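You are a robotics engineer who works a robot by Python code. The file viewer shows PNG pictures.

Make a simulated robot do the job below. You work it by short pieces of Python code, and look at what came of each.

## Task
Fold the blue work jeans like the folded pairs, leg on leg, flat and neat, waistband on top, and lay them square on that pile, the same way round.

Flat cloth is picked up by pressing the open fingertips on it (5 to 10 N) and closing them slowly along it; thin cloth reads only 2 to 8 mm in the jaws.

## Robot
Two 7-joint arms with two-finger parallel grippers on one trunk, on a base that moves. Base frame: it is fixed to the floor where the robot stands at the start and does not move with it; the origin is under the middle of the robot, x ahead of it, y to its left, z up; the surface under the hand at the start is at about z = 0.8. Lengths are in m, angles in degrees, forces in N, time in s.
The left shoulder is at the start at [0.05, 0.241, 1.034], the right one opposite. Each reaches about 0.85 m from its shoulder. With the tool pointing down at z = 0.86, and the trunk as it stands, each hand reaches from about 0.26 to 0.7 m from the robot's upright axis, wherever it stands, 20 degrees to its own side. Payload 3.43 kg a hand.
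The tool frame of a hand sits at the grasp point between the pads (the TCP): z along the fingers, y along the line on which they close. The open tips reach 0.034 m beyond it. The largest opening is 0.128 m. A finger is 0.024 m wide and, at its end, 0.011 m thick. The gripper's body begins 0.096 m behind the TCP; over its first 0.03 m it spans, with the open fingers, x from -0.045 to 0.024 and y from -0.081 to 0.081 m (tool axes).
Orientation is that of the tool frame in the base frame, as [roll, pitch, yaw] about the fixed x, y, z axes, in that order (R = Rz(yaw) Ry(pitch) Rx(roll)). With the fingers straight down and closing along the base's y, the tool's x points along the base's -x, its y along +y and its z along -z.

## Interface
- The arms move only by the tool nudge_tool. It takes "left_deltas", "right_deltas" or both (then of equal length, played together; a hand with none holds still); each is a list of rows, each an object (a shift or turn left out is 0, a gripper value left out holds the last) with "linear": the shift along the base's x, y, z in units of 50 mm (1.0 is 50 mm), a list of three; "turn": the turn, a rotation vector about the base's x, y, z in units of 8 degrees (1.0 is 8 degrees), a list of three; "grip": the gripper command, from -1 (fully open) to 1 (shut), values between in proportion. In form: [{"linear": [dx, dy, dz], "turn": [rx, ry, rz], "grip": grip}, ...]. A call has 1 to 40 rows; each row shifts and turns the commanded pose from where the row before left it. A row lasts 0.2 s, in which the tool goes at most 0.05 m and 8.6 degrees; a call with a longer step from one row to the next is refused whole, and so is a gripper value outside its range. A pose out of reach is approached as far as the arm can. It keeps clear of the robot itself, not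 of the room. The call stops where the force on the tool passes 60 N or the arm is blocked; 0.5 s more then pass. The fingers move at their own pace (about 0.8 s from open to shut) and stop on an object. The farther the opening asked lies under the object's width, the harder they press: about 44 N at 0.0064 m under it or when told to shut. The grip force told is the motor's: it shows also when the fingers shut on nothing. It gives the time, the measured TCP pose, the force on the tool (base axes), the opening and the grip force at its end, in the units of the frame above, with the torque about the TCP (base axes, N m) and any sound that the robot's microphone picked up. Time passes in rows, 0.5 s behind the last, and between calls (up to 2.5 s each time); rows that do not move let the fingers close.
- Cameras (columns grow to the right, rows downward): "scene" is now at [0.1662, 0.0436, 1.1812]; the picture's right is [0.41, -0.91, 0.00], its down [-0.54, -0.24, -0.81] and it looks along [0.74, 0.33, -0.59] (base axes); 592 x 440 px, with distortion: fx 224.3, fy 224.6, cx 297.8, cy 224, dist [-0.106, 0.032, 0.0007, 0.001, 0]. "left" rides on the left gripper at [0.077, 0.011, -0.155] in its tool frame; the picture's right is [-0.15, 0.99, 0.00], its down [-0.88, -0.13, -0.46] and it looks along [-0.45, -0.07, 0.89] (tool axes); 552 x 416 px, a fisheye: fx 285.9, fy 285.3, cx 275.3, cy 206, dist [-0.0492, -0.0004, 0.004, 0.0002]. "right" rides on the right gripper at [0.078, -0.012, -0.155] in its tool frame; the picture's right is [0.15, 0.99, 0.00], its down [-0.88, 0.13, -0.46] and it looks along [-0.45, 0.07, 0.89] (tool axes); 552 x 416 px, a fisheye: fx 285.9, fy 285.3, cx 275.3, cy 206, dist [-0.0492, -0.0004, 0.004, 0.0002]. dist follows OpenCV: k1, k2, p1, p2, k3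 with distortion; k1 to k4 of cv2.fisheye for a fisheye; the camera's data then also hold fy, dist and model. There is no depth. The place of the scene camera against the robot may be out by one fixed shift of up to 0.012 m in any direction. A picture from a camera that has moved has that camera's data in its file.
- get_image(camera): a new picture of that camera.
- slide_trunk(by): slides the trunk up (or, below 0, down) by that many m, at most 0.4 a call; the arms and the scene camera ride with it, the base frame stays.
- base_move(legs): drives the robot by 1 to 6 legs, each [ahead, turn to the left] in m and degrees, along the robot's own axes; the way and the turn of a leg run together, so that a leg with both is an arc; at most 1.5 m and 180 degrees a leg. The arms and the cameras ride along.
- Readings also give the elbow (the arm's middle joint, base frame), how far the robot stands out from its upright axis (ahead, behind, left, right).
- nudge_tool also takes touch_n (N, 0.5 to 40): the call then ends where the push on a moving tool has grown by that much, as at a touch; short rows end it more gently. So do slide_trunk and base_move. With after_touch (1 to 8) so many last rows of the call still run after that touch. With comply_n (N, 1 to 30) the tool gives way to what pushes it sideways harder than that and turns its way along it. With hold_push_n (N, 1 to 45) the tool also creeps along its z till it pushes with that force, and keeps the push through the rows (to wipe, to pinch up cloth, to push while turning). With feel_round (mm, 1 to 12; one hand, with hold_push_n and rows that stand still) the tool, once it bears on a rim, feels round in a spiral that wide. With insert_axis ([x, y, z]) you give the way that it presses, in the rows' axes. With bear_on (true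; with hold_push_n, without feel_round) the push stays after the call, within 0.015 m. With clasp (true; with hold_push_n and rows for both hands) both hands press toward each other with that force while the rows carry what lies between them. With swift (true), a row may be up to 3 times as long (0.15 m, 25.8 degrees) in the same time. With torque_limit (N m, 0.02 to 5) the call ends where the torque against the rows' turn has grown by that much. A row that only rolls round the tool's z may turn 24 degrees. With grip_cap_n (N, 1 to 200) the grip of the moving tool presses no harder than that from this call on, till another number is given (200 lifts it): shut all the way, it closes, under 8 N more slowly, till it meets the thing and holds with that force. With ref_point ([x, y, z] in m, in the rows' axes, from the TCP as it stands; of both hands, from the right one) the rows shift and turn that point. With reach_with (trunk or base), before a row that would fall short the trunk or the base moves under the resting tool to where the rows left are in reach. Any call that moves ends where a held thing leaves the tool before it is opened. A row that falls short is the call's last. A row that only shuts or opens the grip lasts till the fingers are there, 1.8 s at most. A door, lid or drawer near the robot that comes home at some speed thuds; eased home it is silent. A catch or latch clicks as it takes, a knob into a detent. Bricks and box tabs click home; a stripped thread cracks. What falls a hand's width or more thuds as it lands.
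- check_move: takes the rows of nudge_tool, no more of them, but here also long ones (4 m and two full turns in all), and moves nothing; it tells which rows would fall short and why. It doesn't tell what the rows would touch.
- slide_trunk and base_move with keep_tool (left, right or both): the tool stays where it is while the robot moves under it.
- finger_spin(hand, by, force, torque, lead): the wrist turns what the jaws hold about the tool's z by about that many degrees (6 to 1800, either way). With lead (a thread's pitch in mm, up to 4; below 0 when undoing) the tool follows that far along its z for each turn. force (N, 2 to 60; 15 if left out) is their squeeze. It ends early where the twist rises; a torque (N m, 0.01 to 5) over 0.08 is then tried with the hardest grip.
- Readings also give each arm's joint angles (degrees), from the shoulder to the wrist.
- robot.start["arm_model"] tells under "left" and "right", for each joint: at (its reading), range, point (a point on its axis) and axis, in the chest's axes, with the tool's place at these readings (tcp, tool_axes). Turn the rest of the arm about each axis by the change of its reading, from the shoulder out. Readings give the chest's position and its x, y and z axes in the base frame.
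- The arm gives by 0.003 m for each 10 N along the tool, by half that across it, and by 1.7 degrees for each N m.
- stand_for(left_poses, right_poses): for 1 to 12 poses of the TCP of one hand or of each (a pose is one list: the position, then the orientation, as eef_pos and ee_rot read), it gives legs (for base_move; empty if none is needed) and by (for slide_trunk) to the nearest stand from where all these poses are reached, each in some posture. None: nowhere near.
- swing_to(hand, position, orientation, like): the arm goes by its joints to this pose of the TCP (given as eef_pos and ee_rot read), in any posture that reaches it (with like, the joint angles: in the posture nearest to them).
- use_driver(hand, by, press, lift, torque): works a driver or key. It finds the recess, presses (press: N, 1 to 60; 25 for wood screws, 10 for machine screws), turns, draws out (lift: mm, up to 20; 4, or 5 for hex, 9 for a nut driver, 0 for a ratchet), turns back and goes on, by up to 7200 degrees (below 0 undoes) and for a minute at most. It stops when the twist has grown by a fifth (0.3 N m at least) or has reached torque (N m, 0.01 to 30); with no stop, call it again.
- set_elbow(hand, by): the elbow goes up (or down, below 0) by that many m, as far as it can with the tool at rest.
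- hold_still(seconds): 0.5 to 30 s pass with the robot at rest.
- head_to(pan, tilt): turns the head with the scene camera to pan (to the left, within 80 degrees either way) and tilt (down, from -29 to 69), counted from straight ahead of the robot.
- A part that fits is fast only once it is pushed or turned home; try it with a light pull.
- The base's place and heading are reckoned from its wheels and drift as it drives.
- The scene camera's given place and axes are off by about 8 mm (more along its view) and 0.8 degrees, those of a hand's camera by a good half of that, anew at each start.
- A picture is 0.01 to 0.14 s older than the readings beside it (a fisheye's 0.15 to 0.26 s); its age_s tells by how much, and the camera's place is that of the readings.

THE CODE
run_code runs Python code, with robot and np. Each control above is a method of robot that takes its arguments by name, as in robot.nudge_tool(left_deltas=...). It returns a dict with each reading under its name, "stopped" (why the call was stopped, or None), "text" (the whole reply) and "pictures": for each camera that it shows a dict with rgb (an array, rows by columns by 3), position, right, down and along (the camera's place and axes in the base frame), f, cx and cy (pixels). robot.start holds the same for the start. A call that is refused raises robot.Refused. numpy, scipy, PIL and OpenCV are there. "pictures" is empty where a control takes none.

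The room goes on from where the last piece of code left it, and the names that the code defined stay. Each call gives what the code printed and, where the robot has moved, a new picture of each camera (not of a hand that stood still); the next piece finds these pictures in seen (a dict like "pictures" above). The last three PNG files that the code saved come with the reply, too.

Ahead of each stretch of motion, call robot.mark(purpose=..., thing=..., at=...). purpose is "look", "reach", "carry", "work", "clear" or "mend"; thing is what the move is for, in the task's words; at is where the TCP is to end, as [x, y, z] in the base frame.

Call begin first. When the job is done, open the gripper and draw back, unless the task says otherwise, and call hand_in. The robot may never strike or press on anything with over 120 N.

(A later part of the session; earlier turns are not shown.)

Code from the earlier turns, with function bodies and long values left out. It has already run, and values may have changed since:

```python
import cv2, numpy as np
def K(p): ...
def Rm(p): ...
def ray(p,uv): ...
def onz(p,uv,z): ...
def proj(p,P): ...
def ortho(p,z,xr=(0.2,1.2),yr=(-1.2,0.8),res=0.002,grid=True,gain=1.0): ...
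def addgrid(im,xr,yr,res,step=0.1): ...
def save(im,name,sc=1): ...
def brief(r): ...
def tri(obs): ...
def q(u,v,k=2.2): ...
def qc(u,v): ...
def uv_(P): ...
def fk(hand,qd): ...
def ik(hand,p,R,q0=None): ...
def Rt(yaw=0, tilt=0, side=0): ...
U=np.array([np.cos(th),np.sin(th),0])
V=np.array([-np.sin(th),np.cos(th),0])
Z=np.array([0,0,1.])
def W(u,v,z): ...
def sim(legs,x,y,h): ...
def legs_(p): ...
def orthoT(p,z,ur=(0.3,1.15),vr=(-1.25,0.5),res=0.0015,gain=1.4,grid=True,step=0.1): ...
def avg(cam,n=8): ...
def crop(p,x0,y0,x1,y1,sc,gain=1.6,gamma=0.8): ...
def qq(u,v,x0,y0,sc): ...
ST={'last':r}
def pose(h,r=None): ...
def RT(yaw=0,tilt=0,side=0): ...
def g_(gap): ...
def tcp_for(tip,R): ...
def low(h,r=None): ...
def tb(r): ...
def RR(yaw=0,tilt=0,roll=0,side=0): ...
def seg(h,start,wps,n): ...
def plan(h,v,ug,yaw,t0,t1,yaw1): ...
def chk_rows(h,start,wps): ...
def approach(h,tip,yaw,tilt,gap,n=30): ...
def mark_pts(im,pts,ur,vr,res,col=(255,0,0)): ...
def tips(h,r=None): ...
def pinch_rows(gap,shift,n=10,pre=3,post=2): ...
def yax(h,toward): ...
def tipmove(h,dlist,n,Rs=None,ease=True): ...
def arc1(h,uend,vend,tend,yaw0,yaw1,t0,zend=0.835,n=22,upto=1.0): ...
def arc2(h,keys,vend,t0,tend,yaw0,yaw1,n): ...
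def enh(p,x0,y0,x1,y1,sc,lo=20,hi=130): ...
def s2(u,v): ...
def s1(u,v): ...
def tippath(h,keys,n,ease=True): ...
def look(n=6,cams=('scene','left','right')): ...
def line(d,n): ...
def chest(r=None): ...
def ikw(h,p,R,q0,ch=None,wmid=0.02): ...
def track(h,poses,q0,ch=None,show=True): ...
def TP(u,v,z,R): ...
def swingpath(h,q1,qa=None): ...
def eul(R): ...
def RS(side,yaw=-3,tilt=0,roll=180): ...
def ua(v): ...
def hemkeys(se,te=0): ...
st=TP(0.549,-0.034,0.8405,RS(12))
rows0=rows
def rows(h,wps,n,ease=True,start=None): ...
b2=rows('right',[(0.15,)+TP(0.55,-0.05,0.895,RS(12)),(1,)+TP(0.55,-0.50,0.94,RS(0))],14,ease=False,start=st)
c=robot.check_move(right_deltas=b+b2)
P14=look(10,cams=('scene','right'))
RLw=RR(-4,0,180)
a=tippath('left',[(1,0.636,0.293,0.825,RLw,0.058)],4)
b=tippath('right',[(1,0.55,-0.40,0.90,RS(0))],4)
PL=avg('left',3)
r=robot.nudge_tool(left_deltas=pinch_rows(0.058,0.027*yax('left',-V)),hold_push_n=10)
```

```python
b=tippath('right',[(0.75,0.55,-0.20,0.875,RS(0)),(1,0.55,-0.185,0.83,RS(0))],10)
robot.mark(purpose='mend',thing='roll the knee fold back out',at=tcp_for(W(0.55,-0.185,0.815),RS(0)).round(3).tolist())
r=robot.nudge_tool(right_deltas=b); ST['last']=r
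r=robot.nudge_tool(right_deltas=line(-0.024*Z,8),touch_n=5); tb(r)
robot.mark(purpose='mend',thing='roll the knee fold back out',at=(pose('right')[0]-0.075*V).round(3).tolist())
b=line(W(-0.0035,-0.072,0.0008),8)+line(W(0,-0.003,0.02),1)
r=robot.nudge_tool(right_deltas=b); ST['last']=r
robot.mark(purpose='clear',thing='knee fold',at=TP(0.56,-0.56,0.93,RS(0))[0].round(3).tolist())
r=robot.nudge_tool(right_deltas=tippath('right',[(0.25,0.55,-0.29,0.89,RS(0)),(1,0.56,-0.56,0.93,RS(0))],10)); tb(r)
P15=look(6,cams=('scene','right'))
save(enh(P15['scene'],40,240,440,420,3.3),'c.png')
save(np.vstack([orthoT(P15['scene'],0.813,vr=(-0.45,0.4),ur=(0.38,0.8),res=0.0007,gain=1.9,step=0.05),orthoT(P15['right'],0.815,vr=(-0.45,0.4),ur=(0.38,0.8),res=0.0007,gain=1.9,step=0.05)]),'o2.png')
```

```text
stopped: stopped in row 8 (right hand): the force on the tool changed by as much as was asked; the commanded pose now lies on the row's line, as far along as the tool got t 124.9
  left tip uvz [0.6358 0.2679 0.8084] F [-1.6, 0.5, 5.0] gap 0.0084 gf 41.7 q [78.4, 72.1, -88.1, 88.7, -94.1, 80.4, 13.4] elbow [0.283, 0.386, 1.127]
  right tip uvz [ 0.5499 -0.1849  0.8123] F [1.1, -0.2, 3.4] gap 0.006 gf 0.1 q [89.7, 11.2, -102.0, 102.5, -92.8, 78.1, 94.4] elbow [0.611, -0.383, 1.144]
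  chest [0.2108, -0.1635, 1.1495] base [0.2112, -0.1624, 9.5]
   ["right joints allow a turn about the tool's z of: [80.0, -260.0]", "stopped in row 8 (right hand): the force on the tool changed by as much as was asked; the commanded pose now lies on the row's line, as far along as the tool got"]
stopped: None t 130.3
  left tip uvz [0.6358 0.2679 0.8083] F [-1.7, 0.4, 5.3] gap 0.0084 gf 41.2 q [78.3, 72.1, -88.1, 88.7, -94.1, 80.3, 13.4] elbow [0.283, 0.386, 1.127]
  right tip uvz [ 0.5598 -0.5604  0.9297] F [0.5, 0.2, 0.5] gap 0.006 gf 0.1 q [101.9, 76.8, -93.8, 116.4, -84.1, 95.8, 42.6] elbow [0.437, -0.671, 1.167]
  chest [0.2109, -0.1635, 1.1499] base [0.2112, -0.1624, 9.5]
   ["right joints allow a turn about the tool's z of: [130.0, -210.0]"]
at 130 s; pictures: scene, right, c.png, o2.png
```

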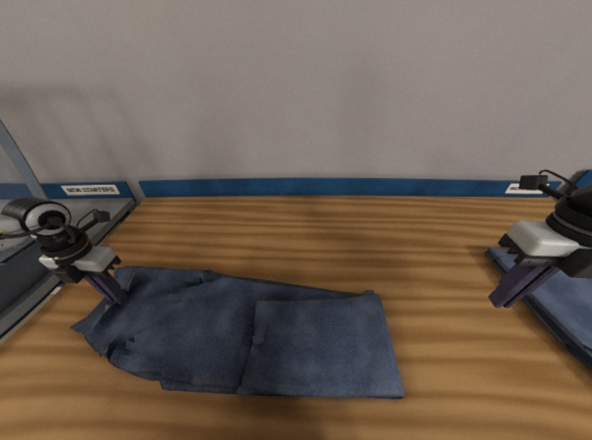

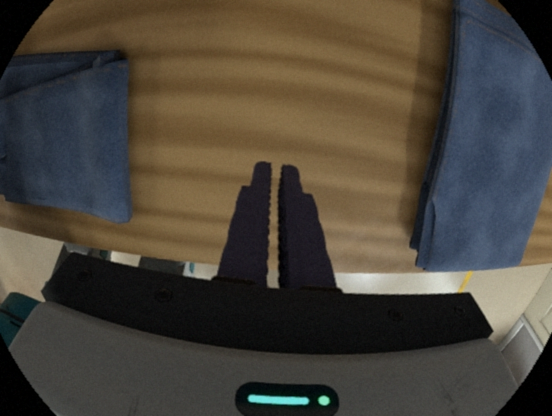

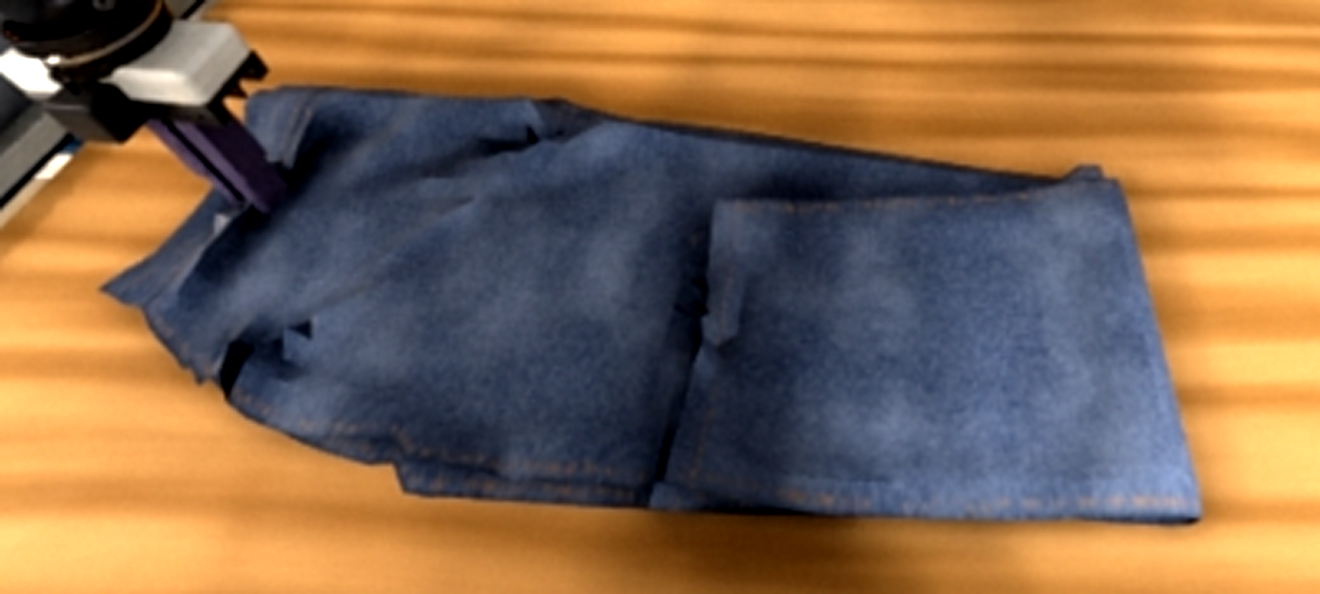

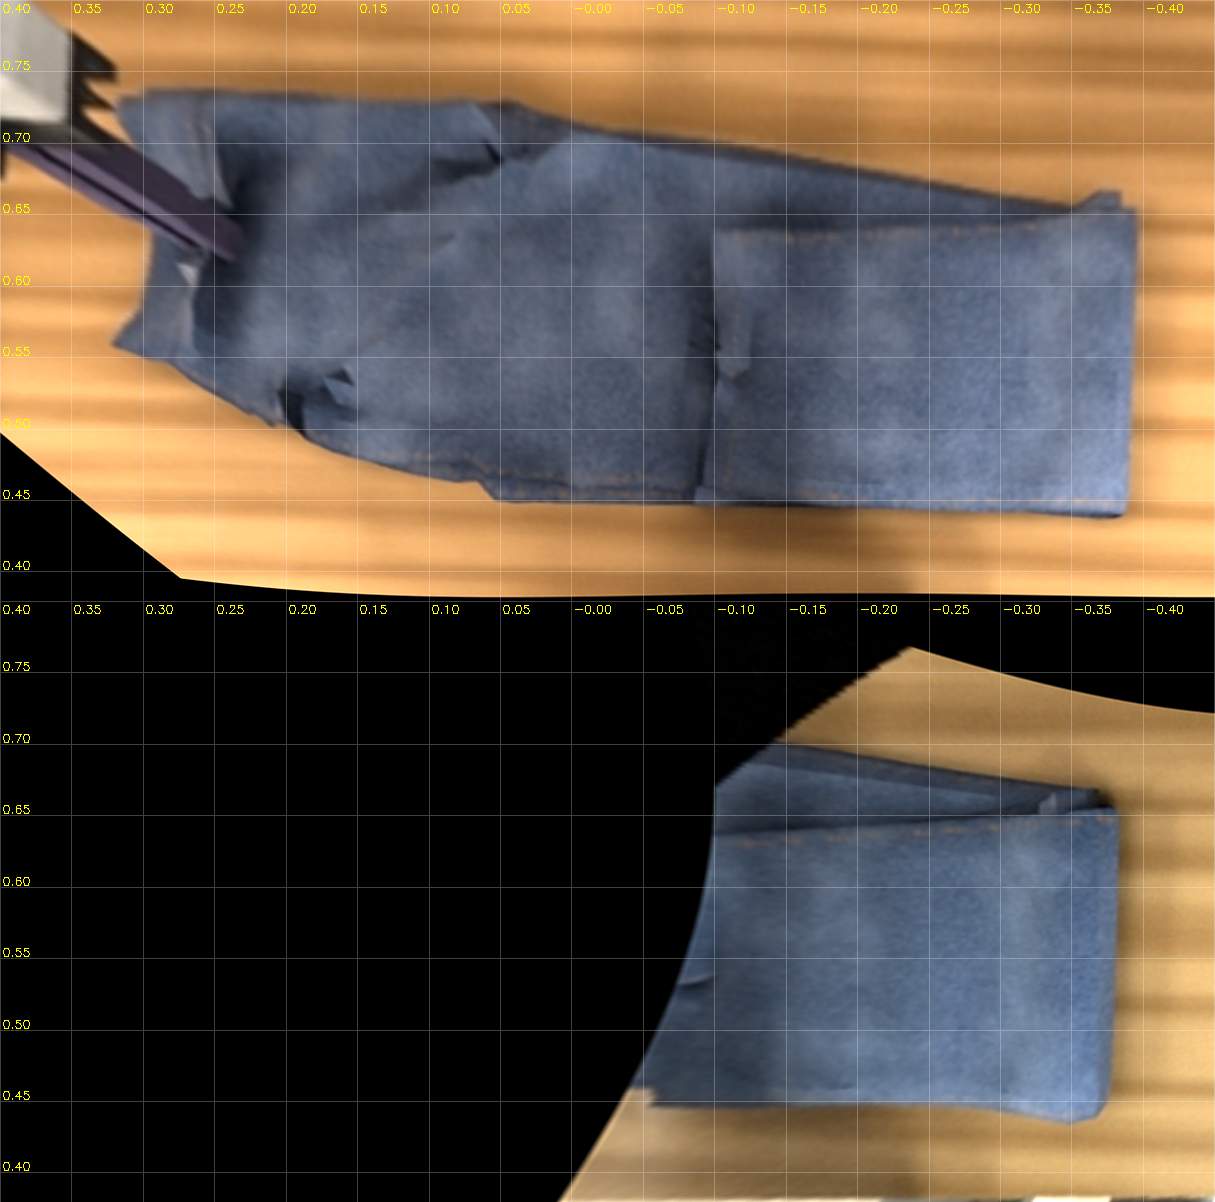

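```python
def uw(v): return 0.636+0.05*(v-0.268)
def RSL(side,yaw=-4): return RR(yaw,0,180,side)
kl=[(0.3,uw(0.255),0.255,0.86,RSL(0)),(1,uw(0.17),0.17,0.97,RSL(5))]
robot.mark(purpose='work',thing='fold the waist over the hems',at=TP(*kl[-1][1:5])[0].round(3).tolist())
r=robot.nudge_tool(left_deltas=tippath('left',kl,9)); tb(r)
P16=look(6,cams=('scene','left'))
save(enh(P16['scene'],20,170,340,420,4),'c.png')
def waistkeys(se,vend=-0.335,zend=0.86):
    return [(0.25,uw(0.05),0.05,1.05,RSL(5+0.2*(se-5))),(0.45,uw(-0.08),-0.08,1.055,RSL(5+0.5*(se-5))),(0.7,uw(-0.22),-0.22,0.98,RSL(se)),(0.9,uw(-0.31),-0.31,0.895,RSL(se)),(1,uw(vend),vend,zend,RSL(se))]
for se in (0,5,10,15):
    print(se,robot.check_move(left_deltas=tippath('left',waistkeys(se),22))['text'][:140])
```

```text
stopped: None t 132.4
  left tip uvz [0.6315 0.1703 0.9687] F [-1.3, 3.5, -0.3] gap 0.008 gf 39.8 q [93.5, 63.1, -78.6, 100.5, -89.9, 106.8, 33.1] elbow [0.331, 0.373, 1.164]
  right tip uvz [ 0.5601 -0.5599  0.9297] F [0.5, -0.5, 0.2] gap 0.006 gf 0.1 q [102.0, 76.7, -93.8, 116.4, -84.1, 95.8, 42.8] elbow [0.437, -0.671, 1.167]
  chest [0.2112, -0.1632, 1.1499] base [0.2112, -0.1624, 9.5]
   ["left joints allow a turn about the tool's z of: [200.0, -140.0]"]
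0 every row is in reach
5 every row is in reach
10 left hand would fall short: row 19, 20, 21, 22 (row 19: the arm would meet the robot's body; short by 0.014 m and 0.0 degrees; no clear post
15 left hand would fall short: row 17, 18, 19, 20, 21, 22 (row 17: the arm would meet the robot's body; short by 0.018 m and 0.0 degrees; no cl
at 133 s; pictures: scene, left, c.png
```

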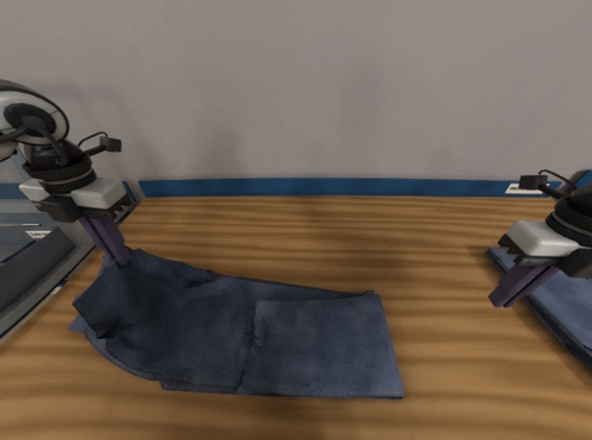

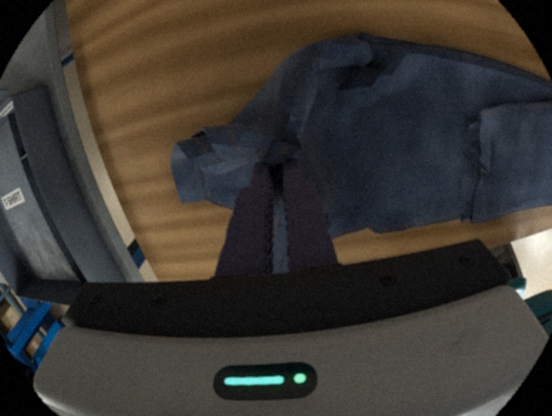

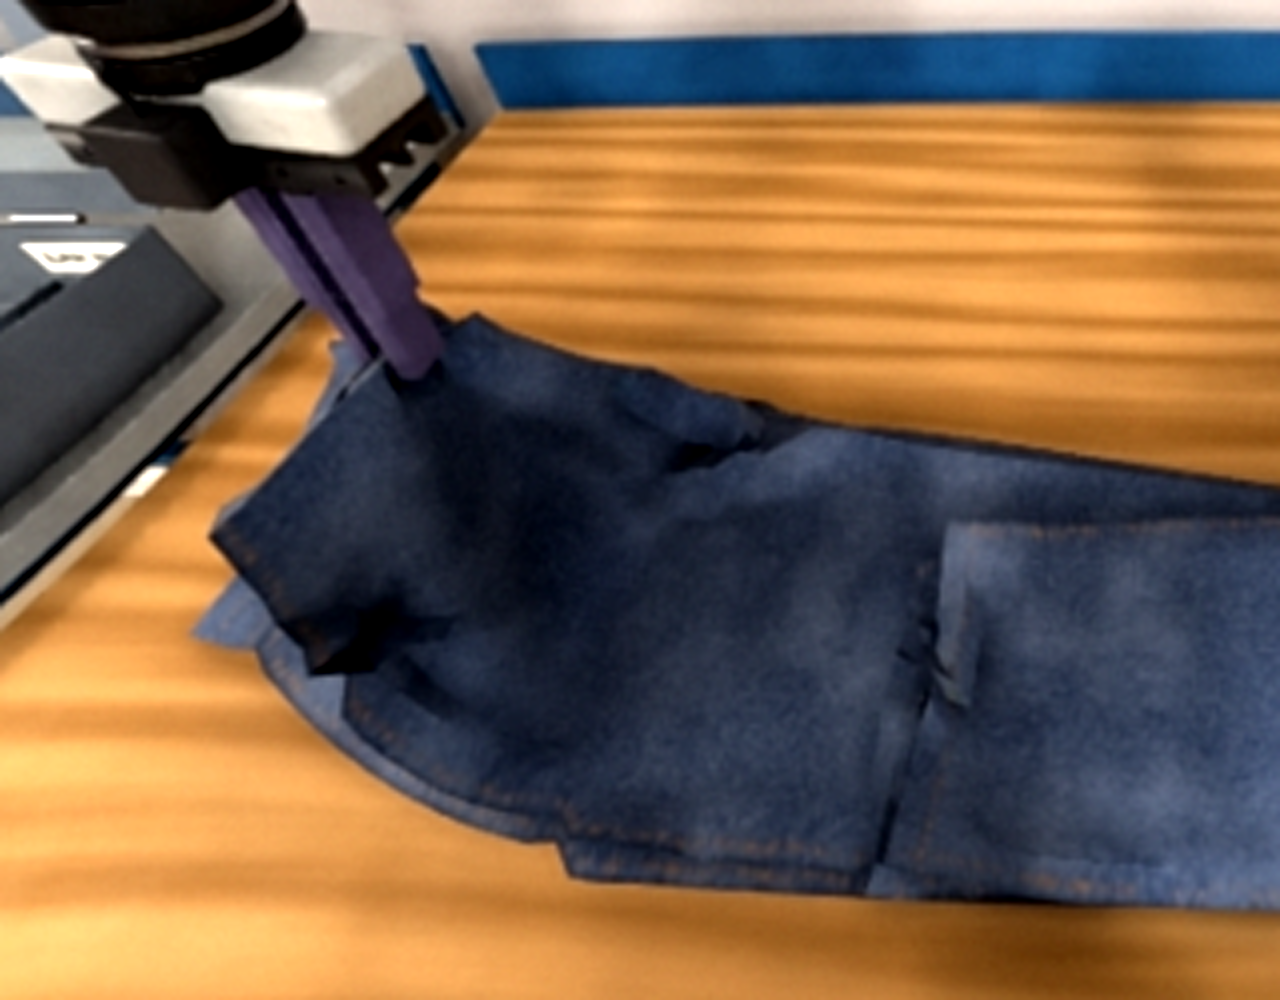

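```python
kl=[(0.6,uw(0.255),0.258,0.865,RSL(0)),(1,uw(0.268),0.272,0.814,RSL(0))]
a=tippath('left',kl,9)+[{'grip':g_(0.02),'linear':(0.003*V/0.05).tolist()},{'grip':g_(0.032),'linear':(0.006*V/0.05).tolist()},{'grip':g_(0.04),'linear':(0.004*V/0.05).tolist()}]+line(0.04*Z,3)
a[-1]['grip']=g_(0.08)
robot.mark(purpose='mend',thing='waistband, to grip both halves',at=TP(0.636,0.285,0.854,RSL(0))[0].round(3).tolist())
r=robot.nudge_tool(left_deltas=a); tb(r)
P16=look(6,cams=('scene','left'))
save(enh(P16['scene'],20,220,280,410,5),'c.png'); save(enh(P16['left'],100,0,552,300,3,15,110),'l.png')
save(mark_pts(orthoT(P16['left'],0.81,vr=(0.0,0.42),ur=(0.44,0.8),res=0.0005,gain=2.4,step=0.05),tips('left'),(0.44,0.8),(0,0.42),0.0005),'o2.png')
```

```text
stopped: None t 136.9
  left tip uvz [0.6355 0.2843 0.8541] F [0.0, -0.1, -0.3] gap 0.0796 gf 0.0 q [81.1, 73.2, -83.3, 86.7, -92.5, 88.2, 9.6] elbow [0.279, 0.388, 1.135]
  right tip uvz [ 0.5601 -0.5599  0.9297] F [0.6, -0.3, 0.5] gap 0.006 gf 0.0 q [102.0, 76.7, -93.8, 116.4, -84.1, 95.8, 42.8] elbow [0.437, -0.671, 1.167]
  chest [0.2112, -0.1632, 1.1499] base [0.2112, -0.1624, 9.5]
   ["left joints allow a turn about the tool's z of: [180.0, -160.0]"]
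at 137 s; pictures: scene, left, c.png, l.png, o2.png
```

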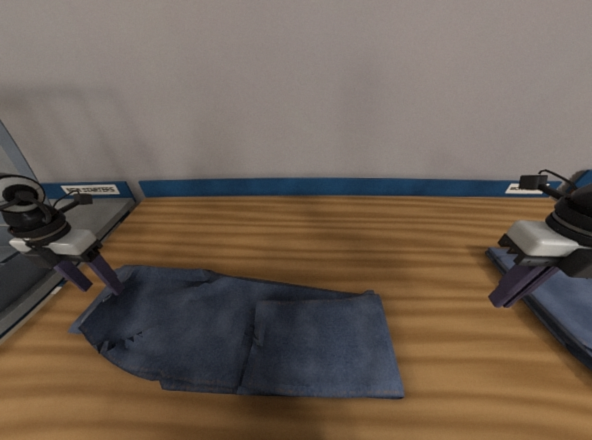

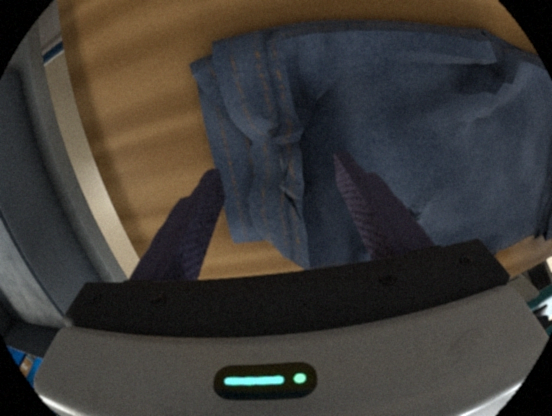

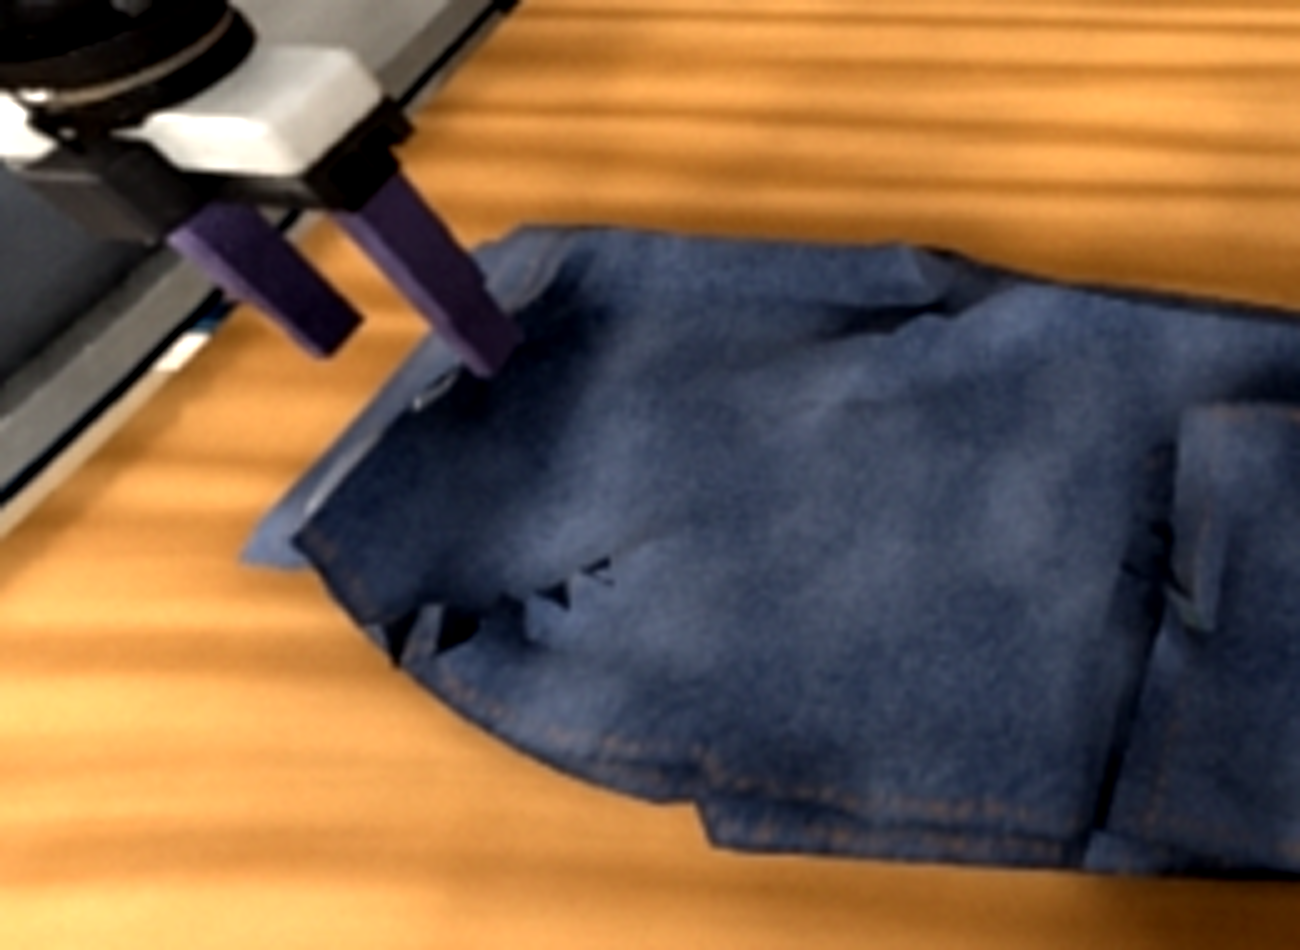

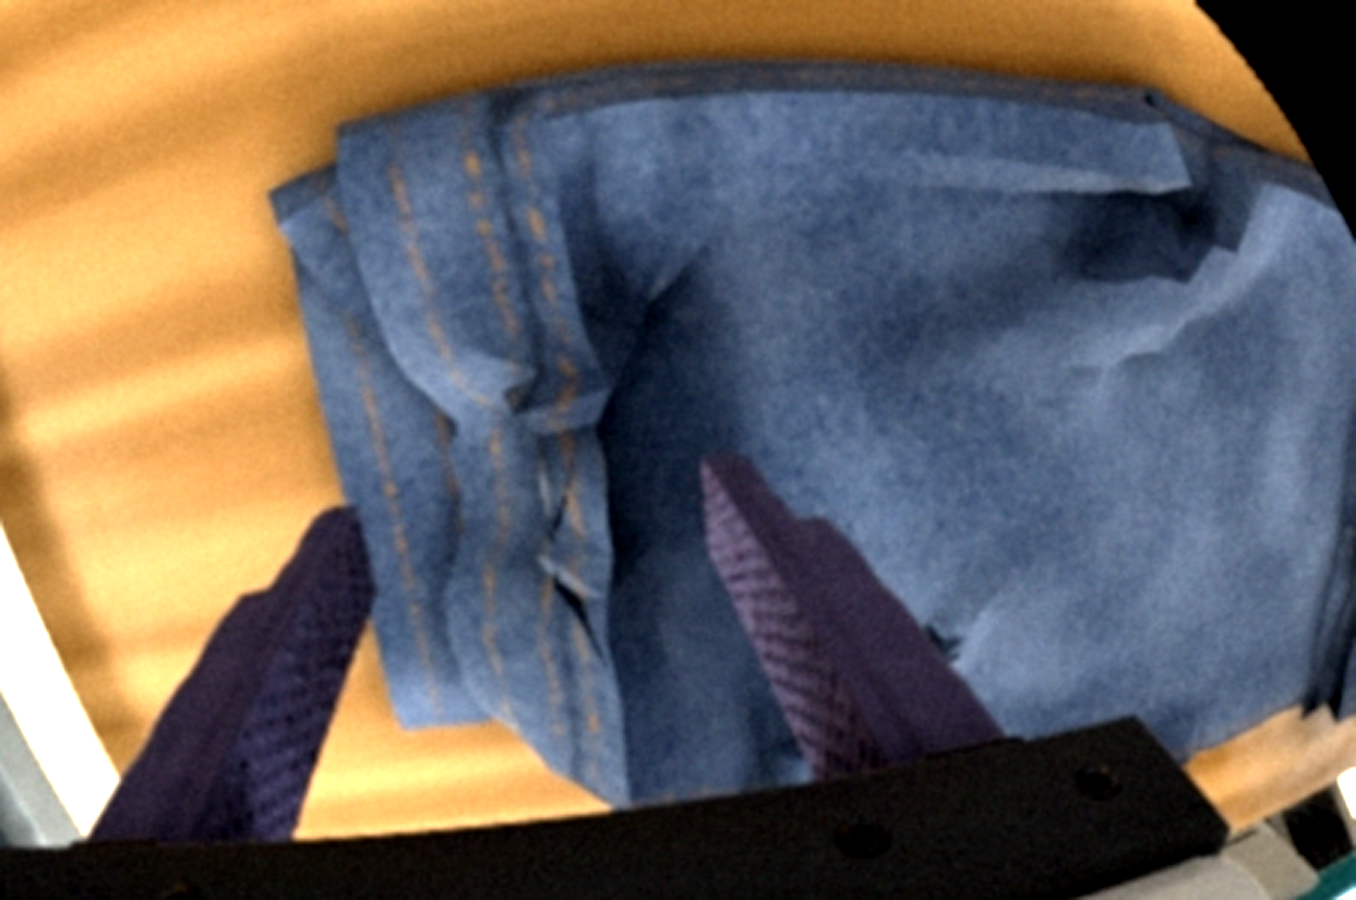

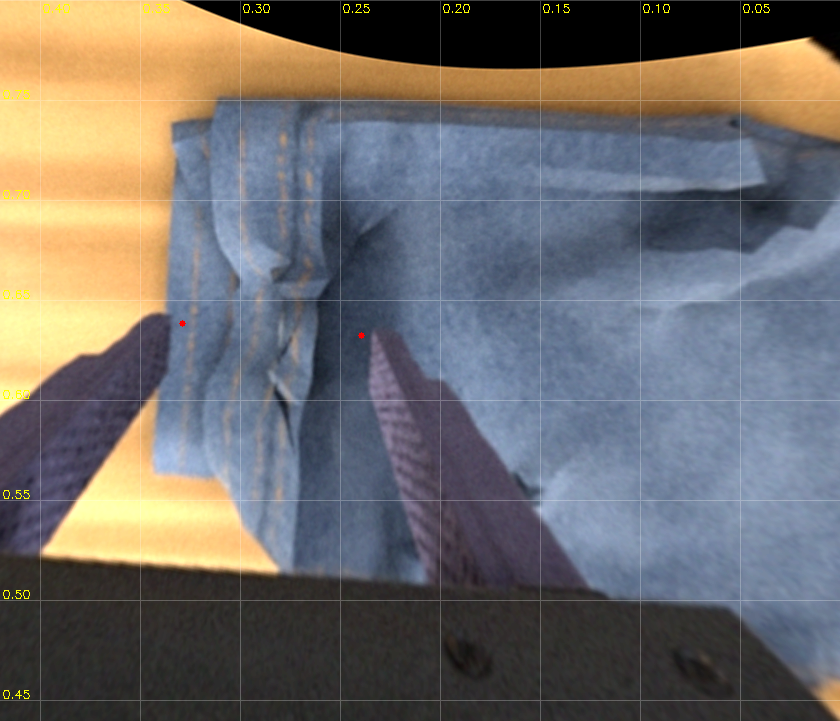

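```python
a=tippath('left',[(1,0.628,0.2865,0.832,RSL(-3.5),0.072)],3)
robot.mark(purpose='reach',thing='waistband of the blue work jeans',at=TP(0.628,0.2865,0.807,RSL(-3.5))[0].round(3).tolist())
r=robot.nudge_tool(left_deltas=a); ST['last']=r
r=robot.nudge_tool(left_deltas=line(-0.033*Z,11),touch_n=6); tb(r)
PL=avg('left',3); save(enh(PL,100,20,500,300,3),'l.png')
pr=pinch_rows(0.072,0.031*yax('left',-V),n=12)
for d in pr[3:15]: d['turn']=(U*(-3.5/12/8)).tolist()
robot.mark(purpose='work',thing='pinch both halves of the waistband',at=(pose('left')[0]-0.031*V).round(3).tolist())
r=robot.nudge_tool(left_deltas=pr,hold_push_n=9,grip_cap_n=28); tb(r)
PL=avg('left',3); save(enh(PL,100,20,500,300,3),'l2.png')
```

```text
stopped: stopped in row 11 (left hand): the force on the tool changed by as much as was asked; the commanded pose now lies on the row's line, as far along as the tool got t 140.8
  left tip uvz [0.6286 0.2866 0.8073] F [-1.2, -1.1, 4.9] gap 0.0716 gf 0.0 q [75.1, 73.8, -84.3, 83.9, -89.8, 80.7, 5.8] elbow [0.274, 0.388, 1.125]
  right tip uvz [ 0.5598 -0.5601  0.9295] F [0.7, -0.2, 0.6] gap 0.006 gf 0.1 q [101.9, 76.7, -93.8, 116.4, -84.1, 95.8, 42.8] elbow [0.437, -0.671, 1.167]
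  chest [0.211, -0.1634, 1.1498] base [0.2112, -0.1624, 9.5]
   ["left joints allow a turn about the tool's z of: [170.0, -160.0]", "stopped in row 11 (left hand): the force on the tool changed by as much as was asked; the commanded pose now lies on the row's line, as far along as the tool got"]
stopped: None t 144.6
  left tip uvz [0.6275 0.2544 0.8069] F [-1.2, 3.1, 8.4] gap 0.0118 gf 25.4 q [73.9, 73.8, -83.3, 87.1, -87.4, 79.3, 8.4] elbow [0.273, 0.388, 1.123]
  right tip uvz [ 0.5596 -0.5602  0.9297] F [0.4, -0.2, 0.6] gap 0.006 gf 0.1 q [101.9, 76.7, -93.8, 116.4, -84.1, 95.8, 42.8] elbow [0.437, -0.671, 1.167]
  chest [0.2107, -0.1636, 1.1499] base [0.2112, -0.1624, 9.5]
   ["left joints allow a turn about the tool's z of: [180.0, -160.0]"]
at 145 s; pictures: scene, left, l.png, l2.png
```

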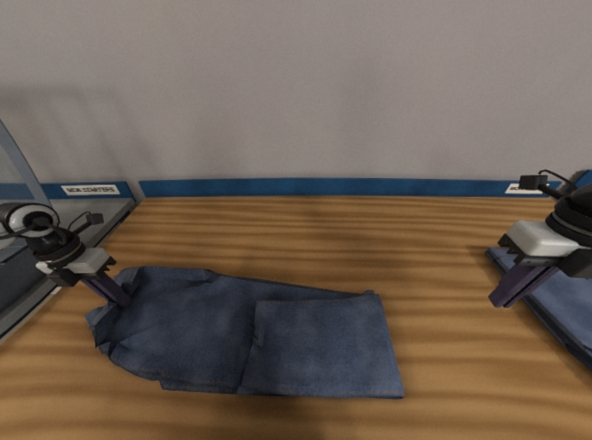

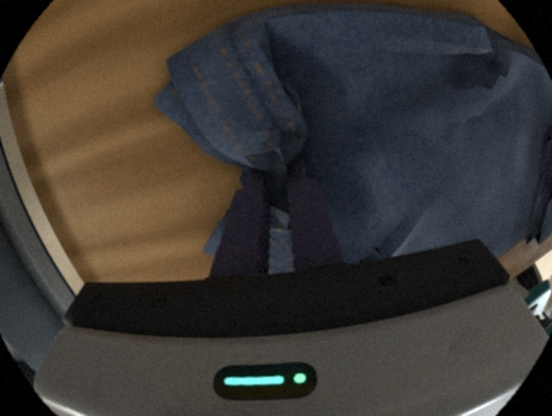

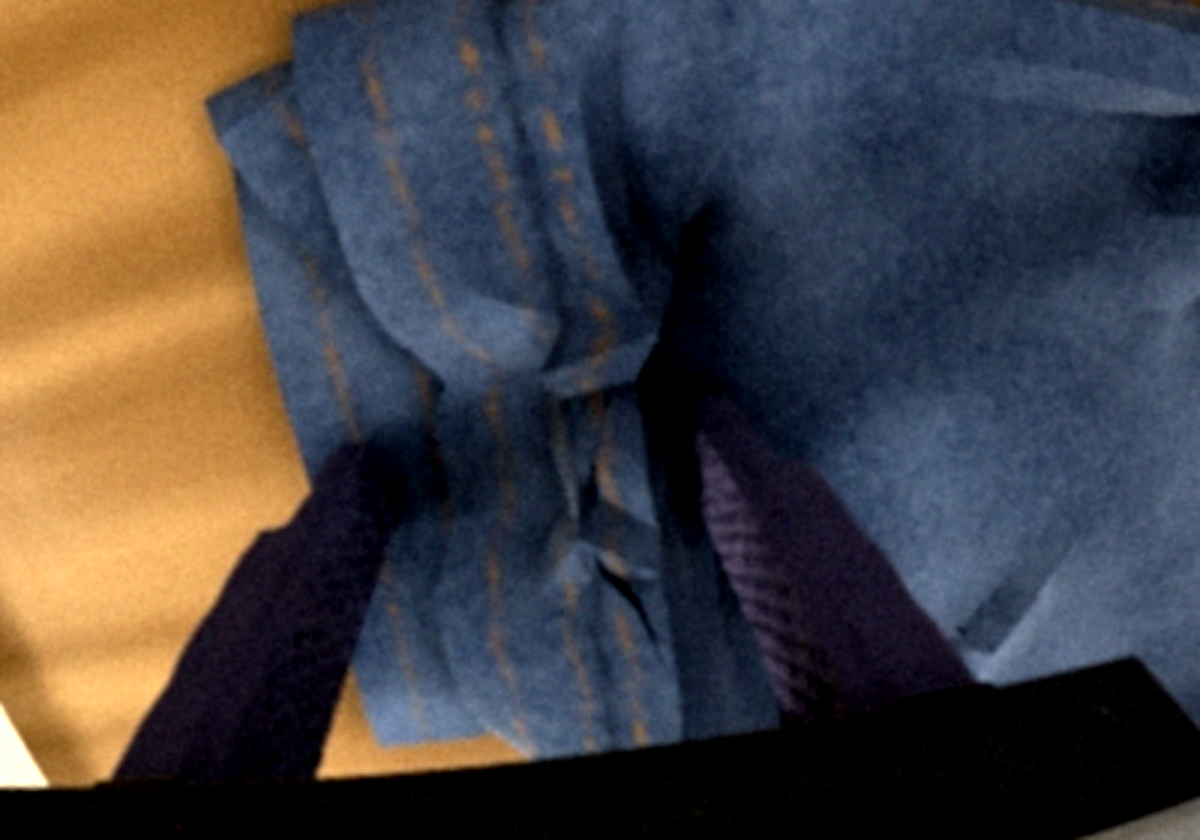

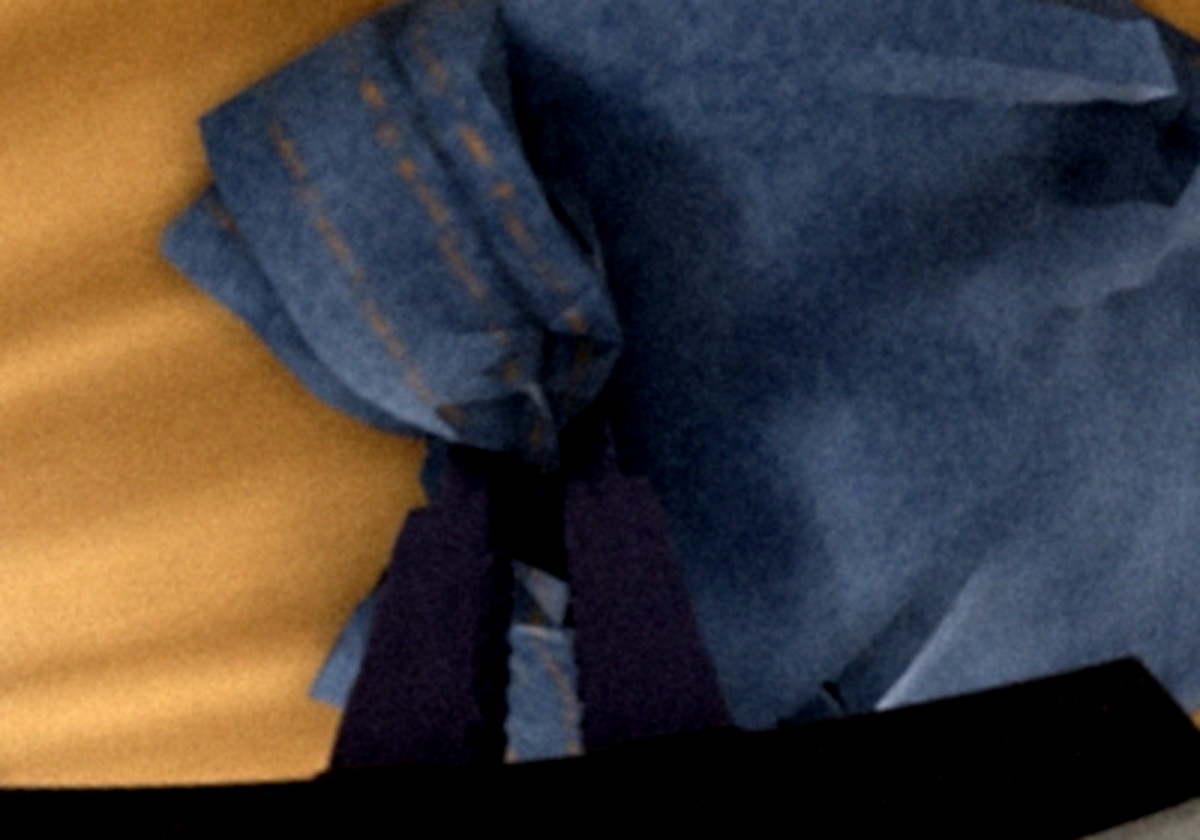

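```python
def uw(v): return 0.6275+0.05*(v-0.2544)
kl=[(0.3,uw(0.243),0.243,0.86,RSL(-5)),(1,uw(0.16),0.16,0.97,RSL(0))]
robot.mark(purpose='work',thing='fold the waist over the hems',at=TP(*kl[-1][1:5])[0].round(3).tolist())
r=robot.nudge_tool(left_deltas=tippath('left',kl,9)); tb(r)
P16=look(4,cams=('scene',))
save(enh(P16['scene'],20,170,340,420,4),'c.png')
```

```text
stopped: None t 146.9
  left tip uvz [0.6214 0.1588 0.9657] F [-1.4, 1.7, 1.0] gap 0.0106 gf 24.1 q [89.8, 65.2, -74.1, 101.2, -86.2, 105.5, 33.0] elbow [0.321, 0.377, 1.155]
  right tip uvz [ 0.5601 -0.5599  0.9297] F [0.5, -0.1, 0.6] gap 0.006 gf 0.2 q [102.0, 76.7, -93.8, 116.4, -84.1, 95.8, 42.8] elbow [0.437, -0.671, 1.167]
  chest [0.2112, -0.1632, 1.1499] base [0.2112, -0.1624, 9.5]
   ["left joints allow a turn about the tool's z of: [200.0, -140.0]"]
at 148 s; pictures: scene, left, c.png
```

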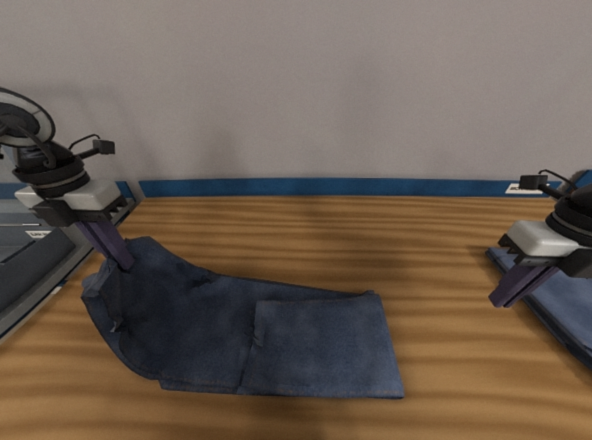

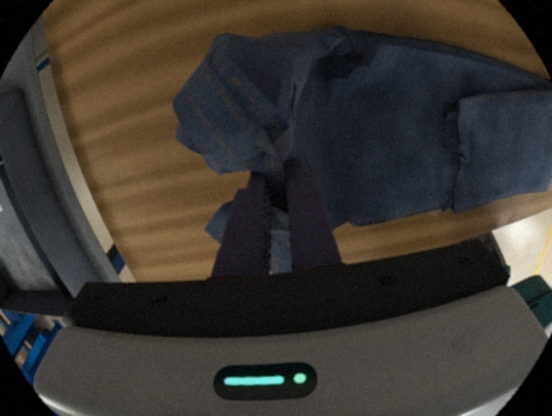

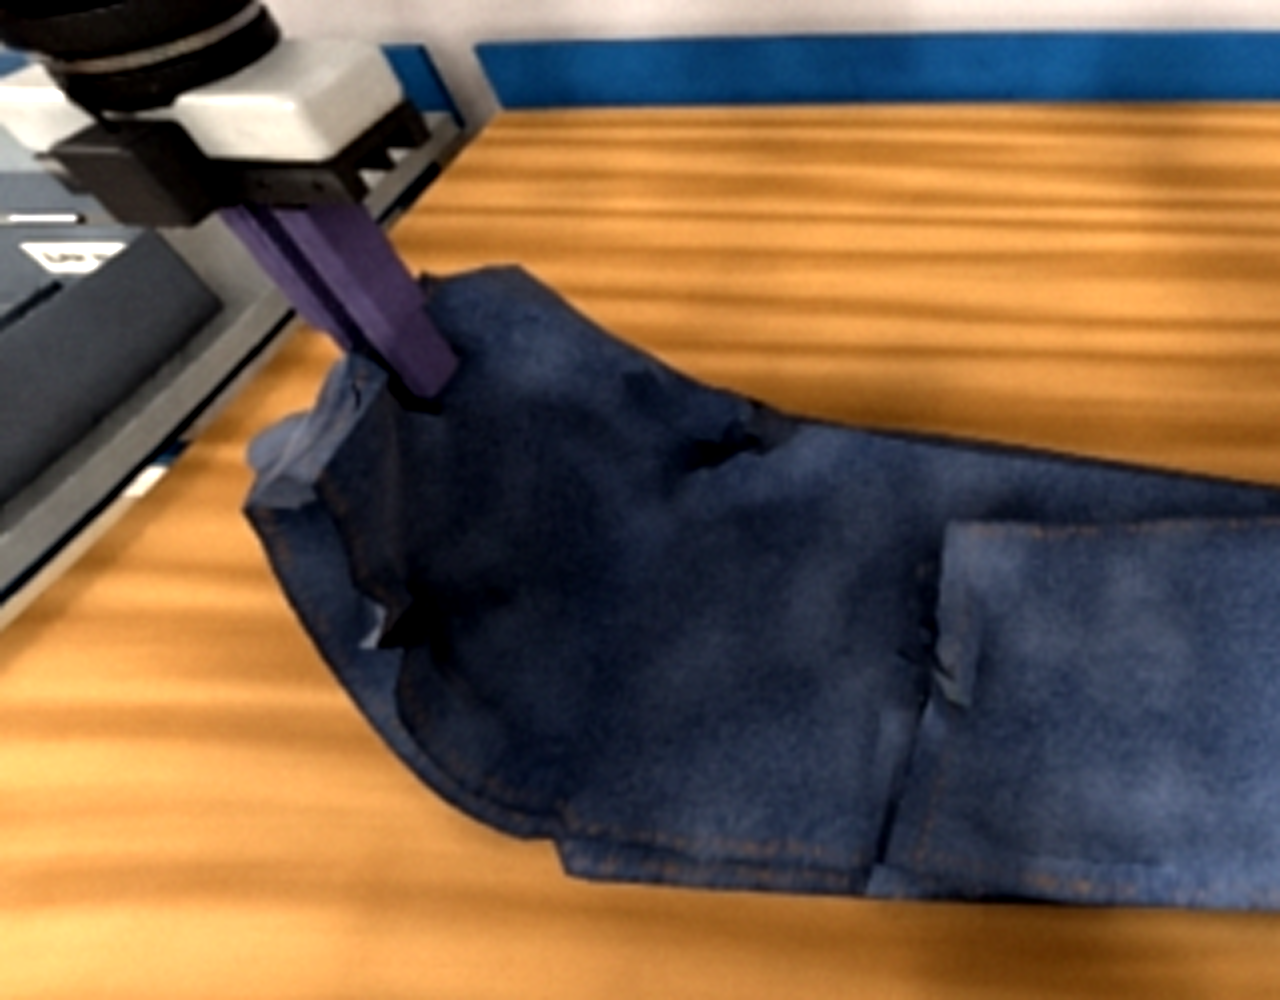

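```python
kl=[(0.25,uw(0.05),0.05,1.045,RSL(3)),(0.47,uw(-0.07),-0.07,1.05,RSL(7)),(0.73,uw(-0.2),-0.2,0.98,RSL(10)),(0.91,uw(-0.28),-0.28,0.90,RSL(10)),(1,uw(-0.3),-0.3,0.865,RSL(10))]
a=tippath('left',kl,22); c=robot.check_move(left_deltas=a); print(c['text'])
if 'every row' in c['text']:
    robot.mark(purpose='work',thing='fold the waist over the hems',at=TP(*kl[-1][1:5])[0].round(3).tolist())
    r=robot.nudge_tool(left_deltas=a); tb(r)
    P17=look(6)
    save(enh(P17['scene'],180,240,480,420,4.4),'c.png')
    save(np.hstack([orthoT(P17['scene'],0.825,vr=(-0.48,0.05),ur=(0.38,0.8),res=0.0008,gain=1.9,step=0.05),orthoT(P17['left'],0.825,vr=(-0.48,0.05),ur=(0.38,0.8),res=0.0008,gain=2.2,step=0.05)]),'o2.png')
    save(enh(P17['right'],0,0,250,260,4),'r.png')
```

```text
every row is in reach
stopped: None t 152.2
  left tip uvz [ 0.6004 -0.3002  0.8644] F [-1.3, 1.4, -0.8] gap 0.0104 gf 23.2 q [97.0, -15.6, -103.1, 65.3, -79.8, 88.7, 75.2] elbow [0.525, 0.03, 1.182]
  right tip uvz [ 0.5601 -0.56    0.9296] F [0.7, -0.1, 0.4] gap 0.006 gf 0.0 q [101.9, 76.7, -93.8, 116.4, -84.1, 95.7, 42.8] elbow [0.4371, -0.671, 1.168]
  chest [0.2113, -0.1632, 1.1504] base [0.2112, -0.1624, 9.5]
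   ["left joints allow a turn about the tool's z of: [240.0, -90.0]"]
at 158 s; pictures: scene, left, c.png, o2.png, r.png
```

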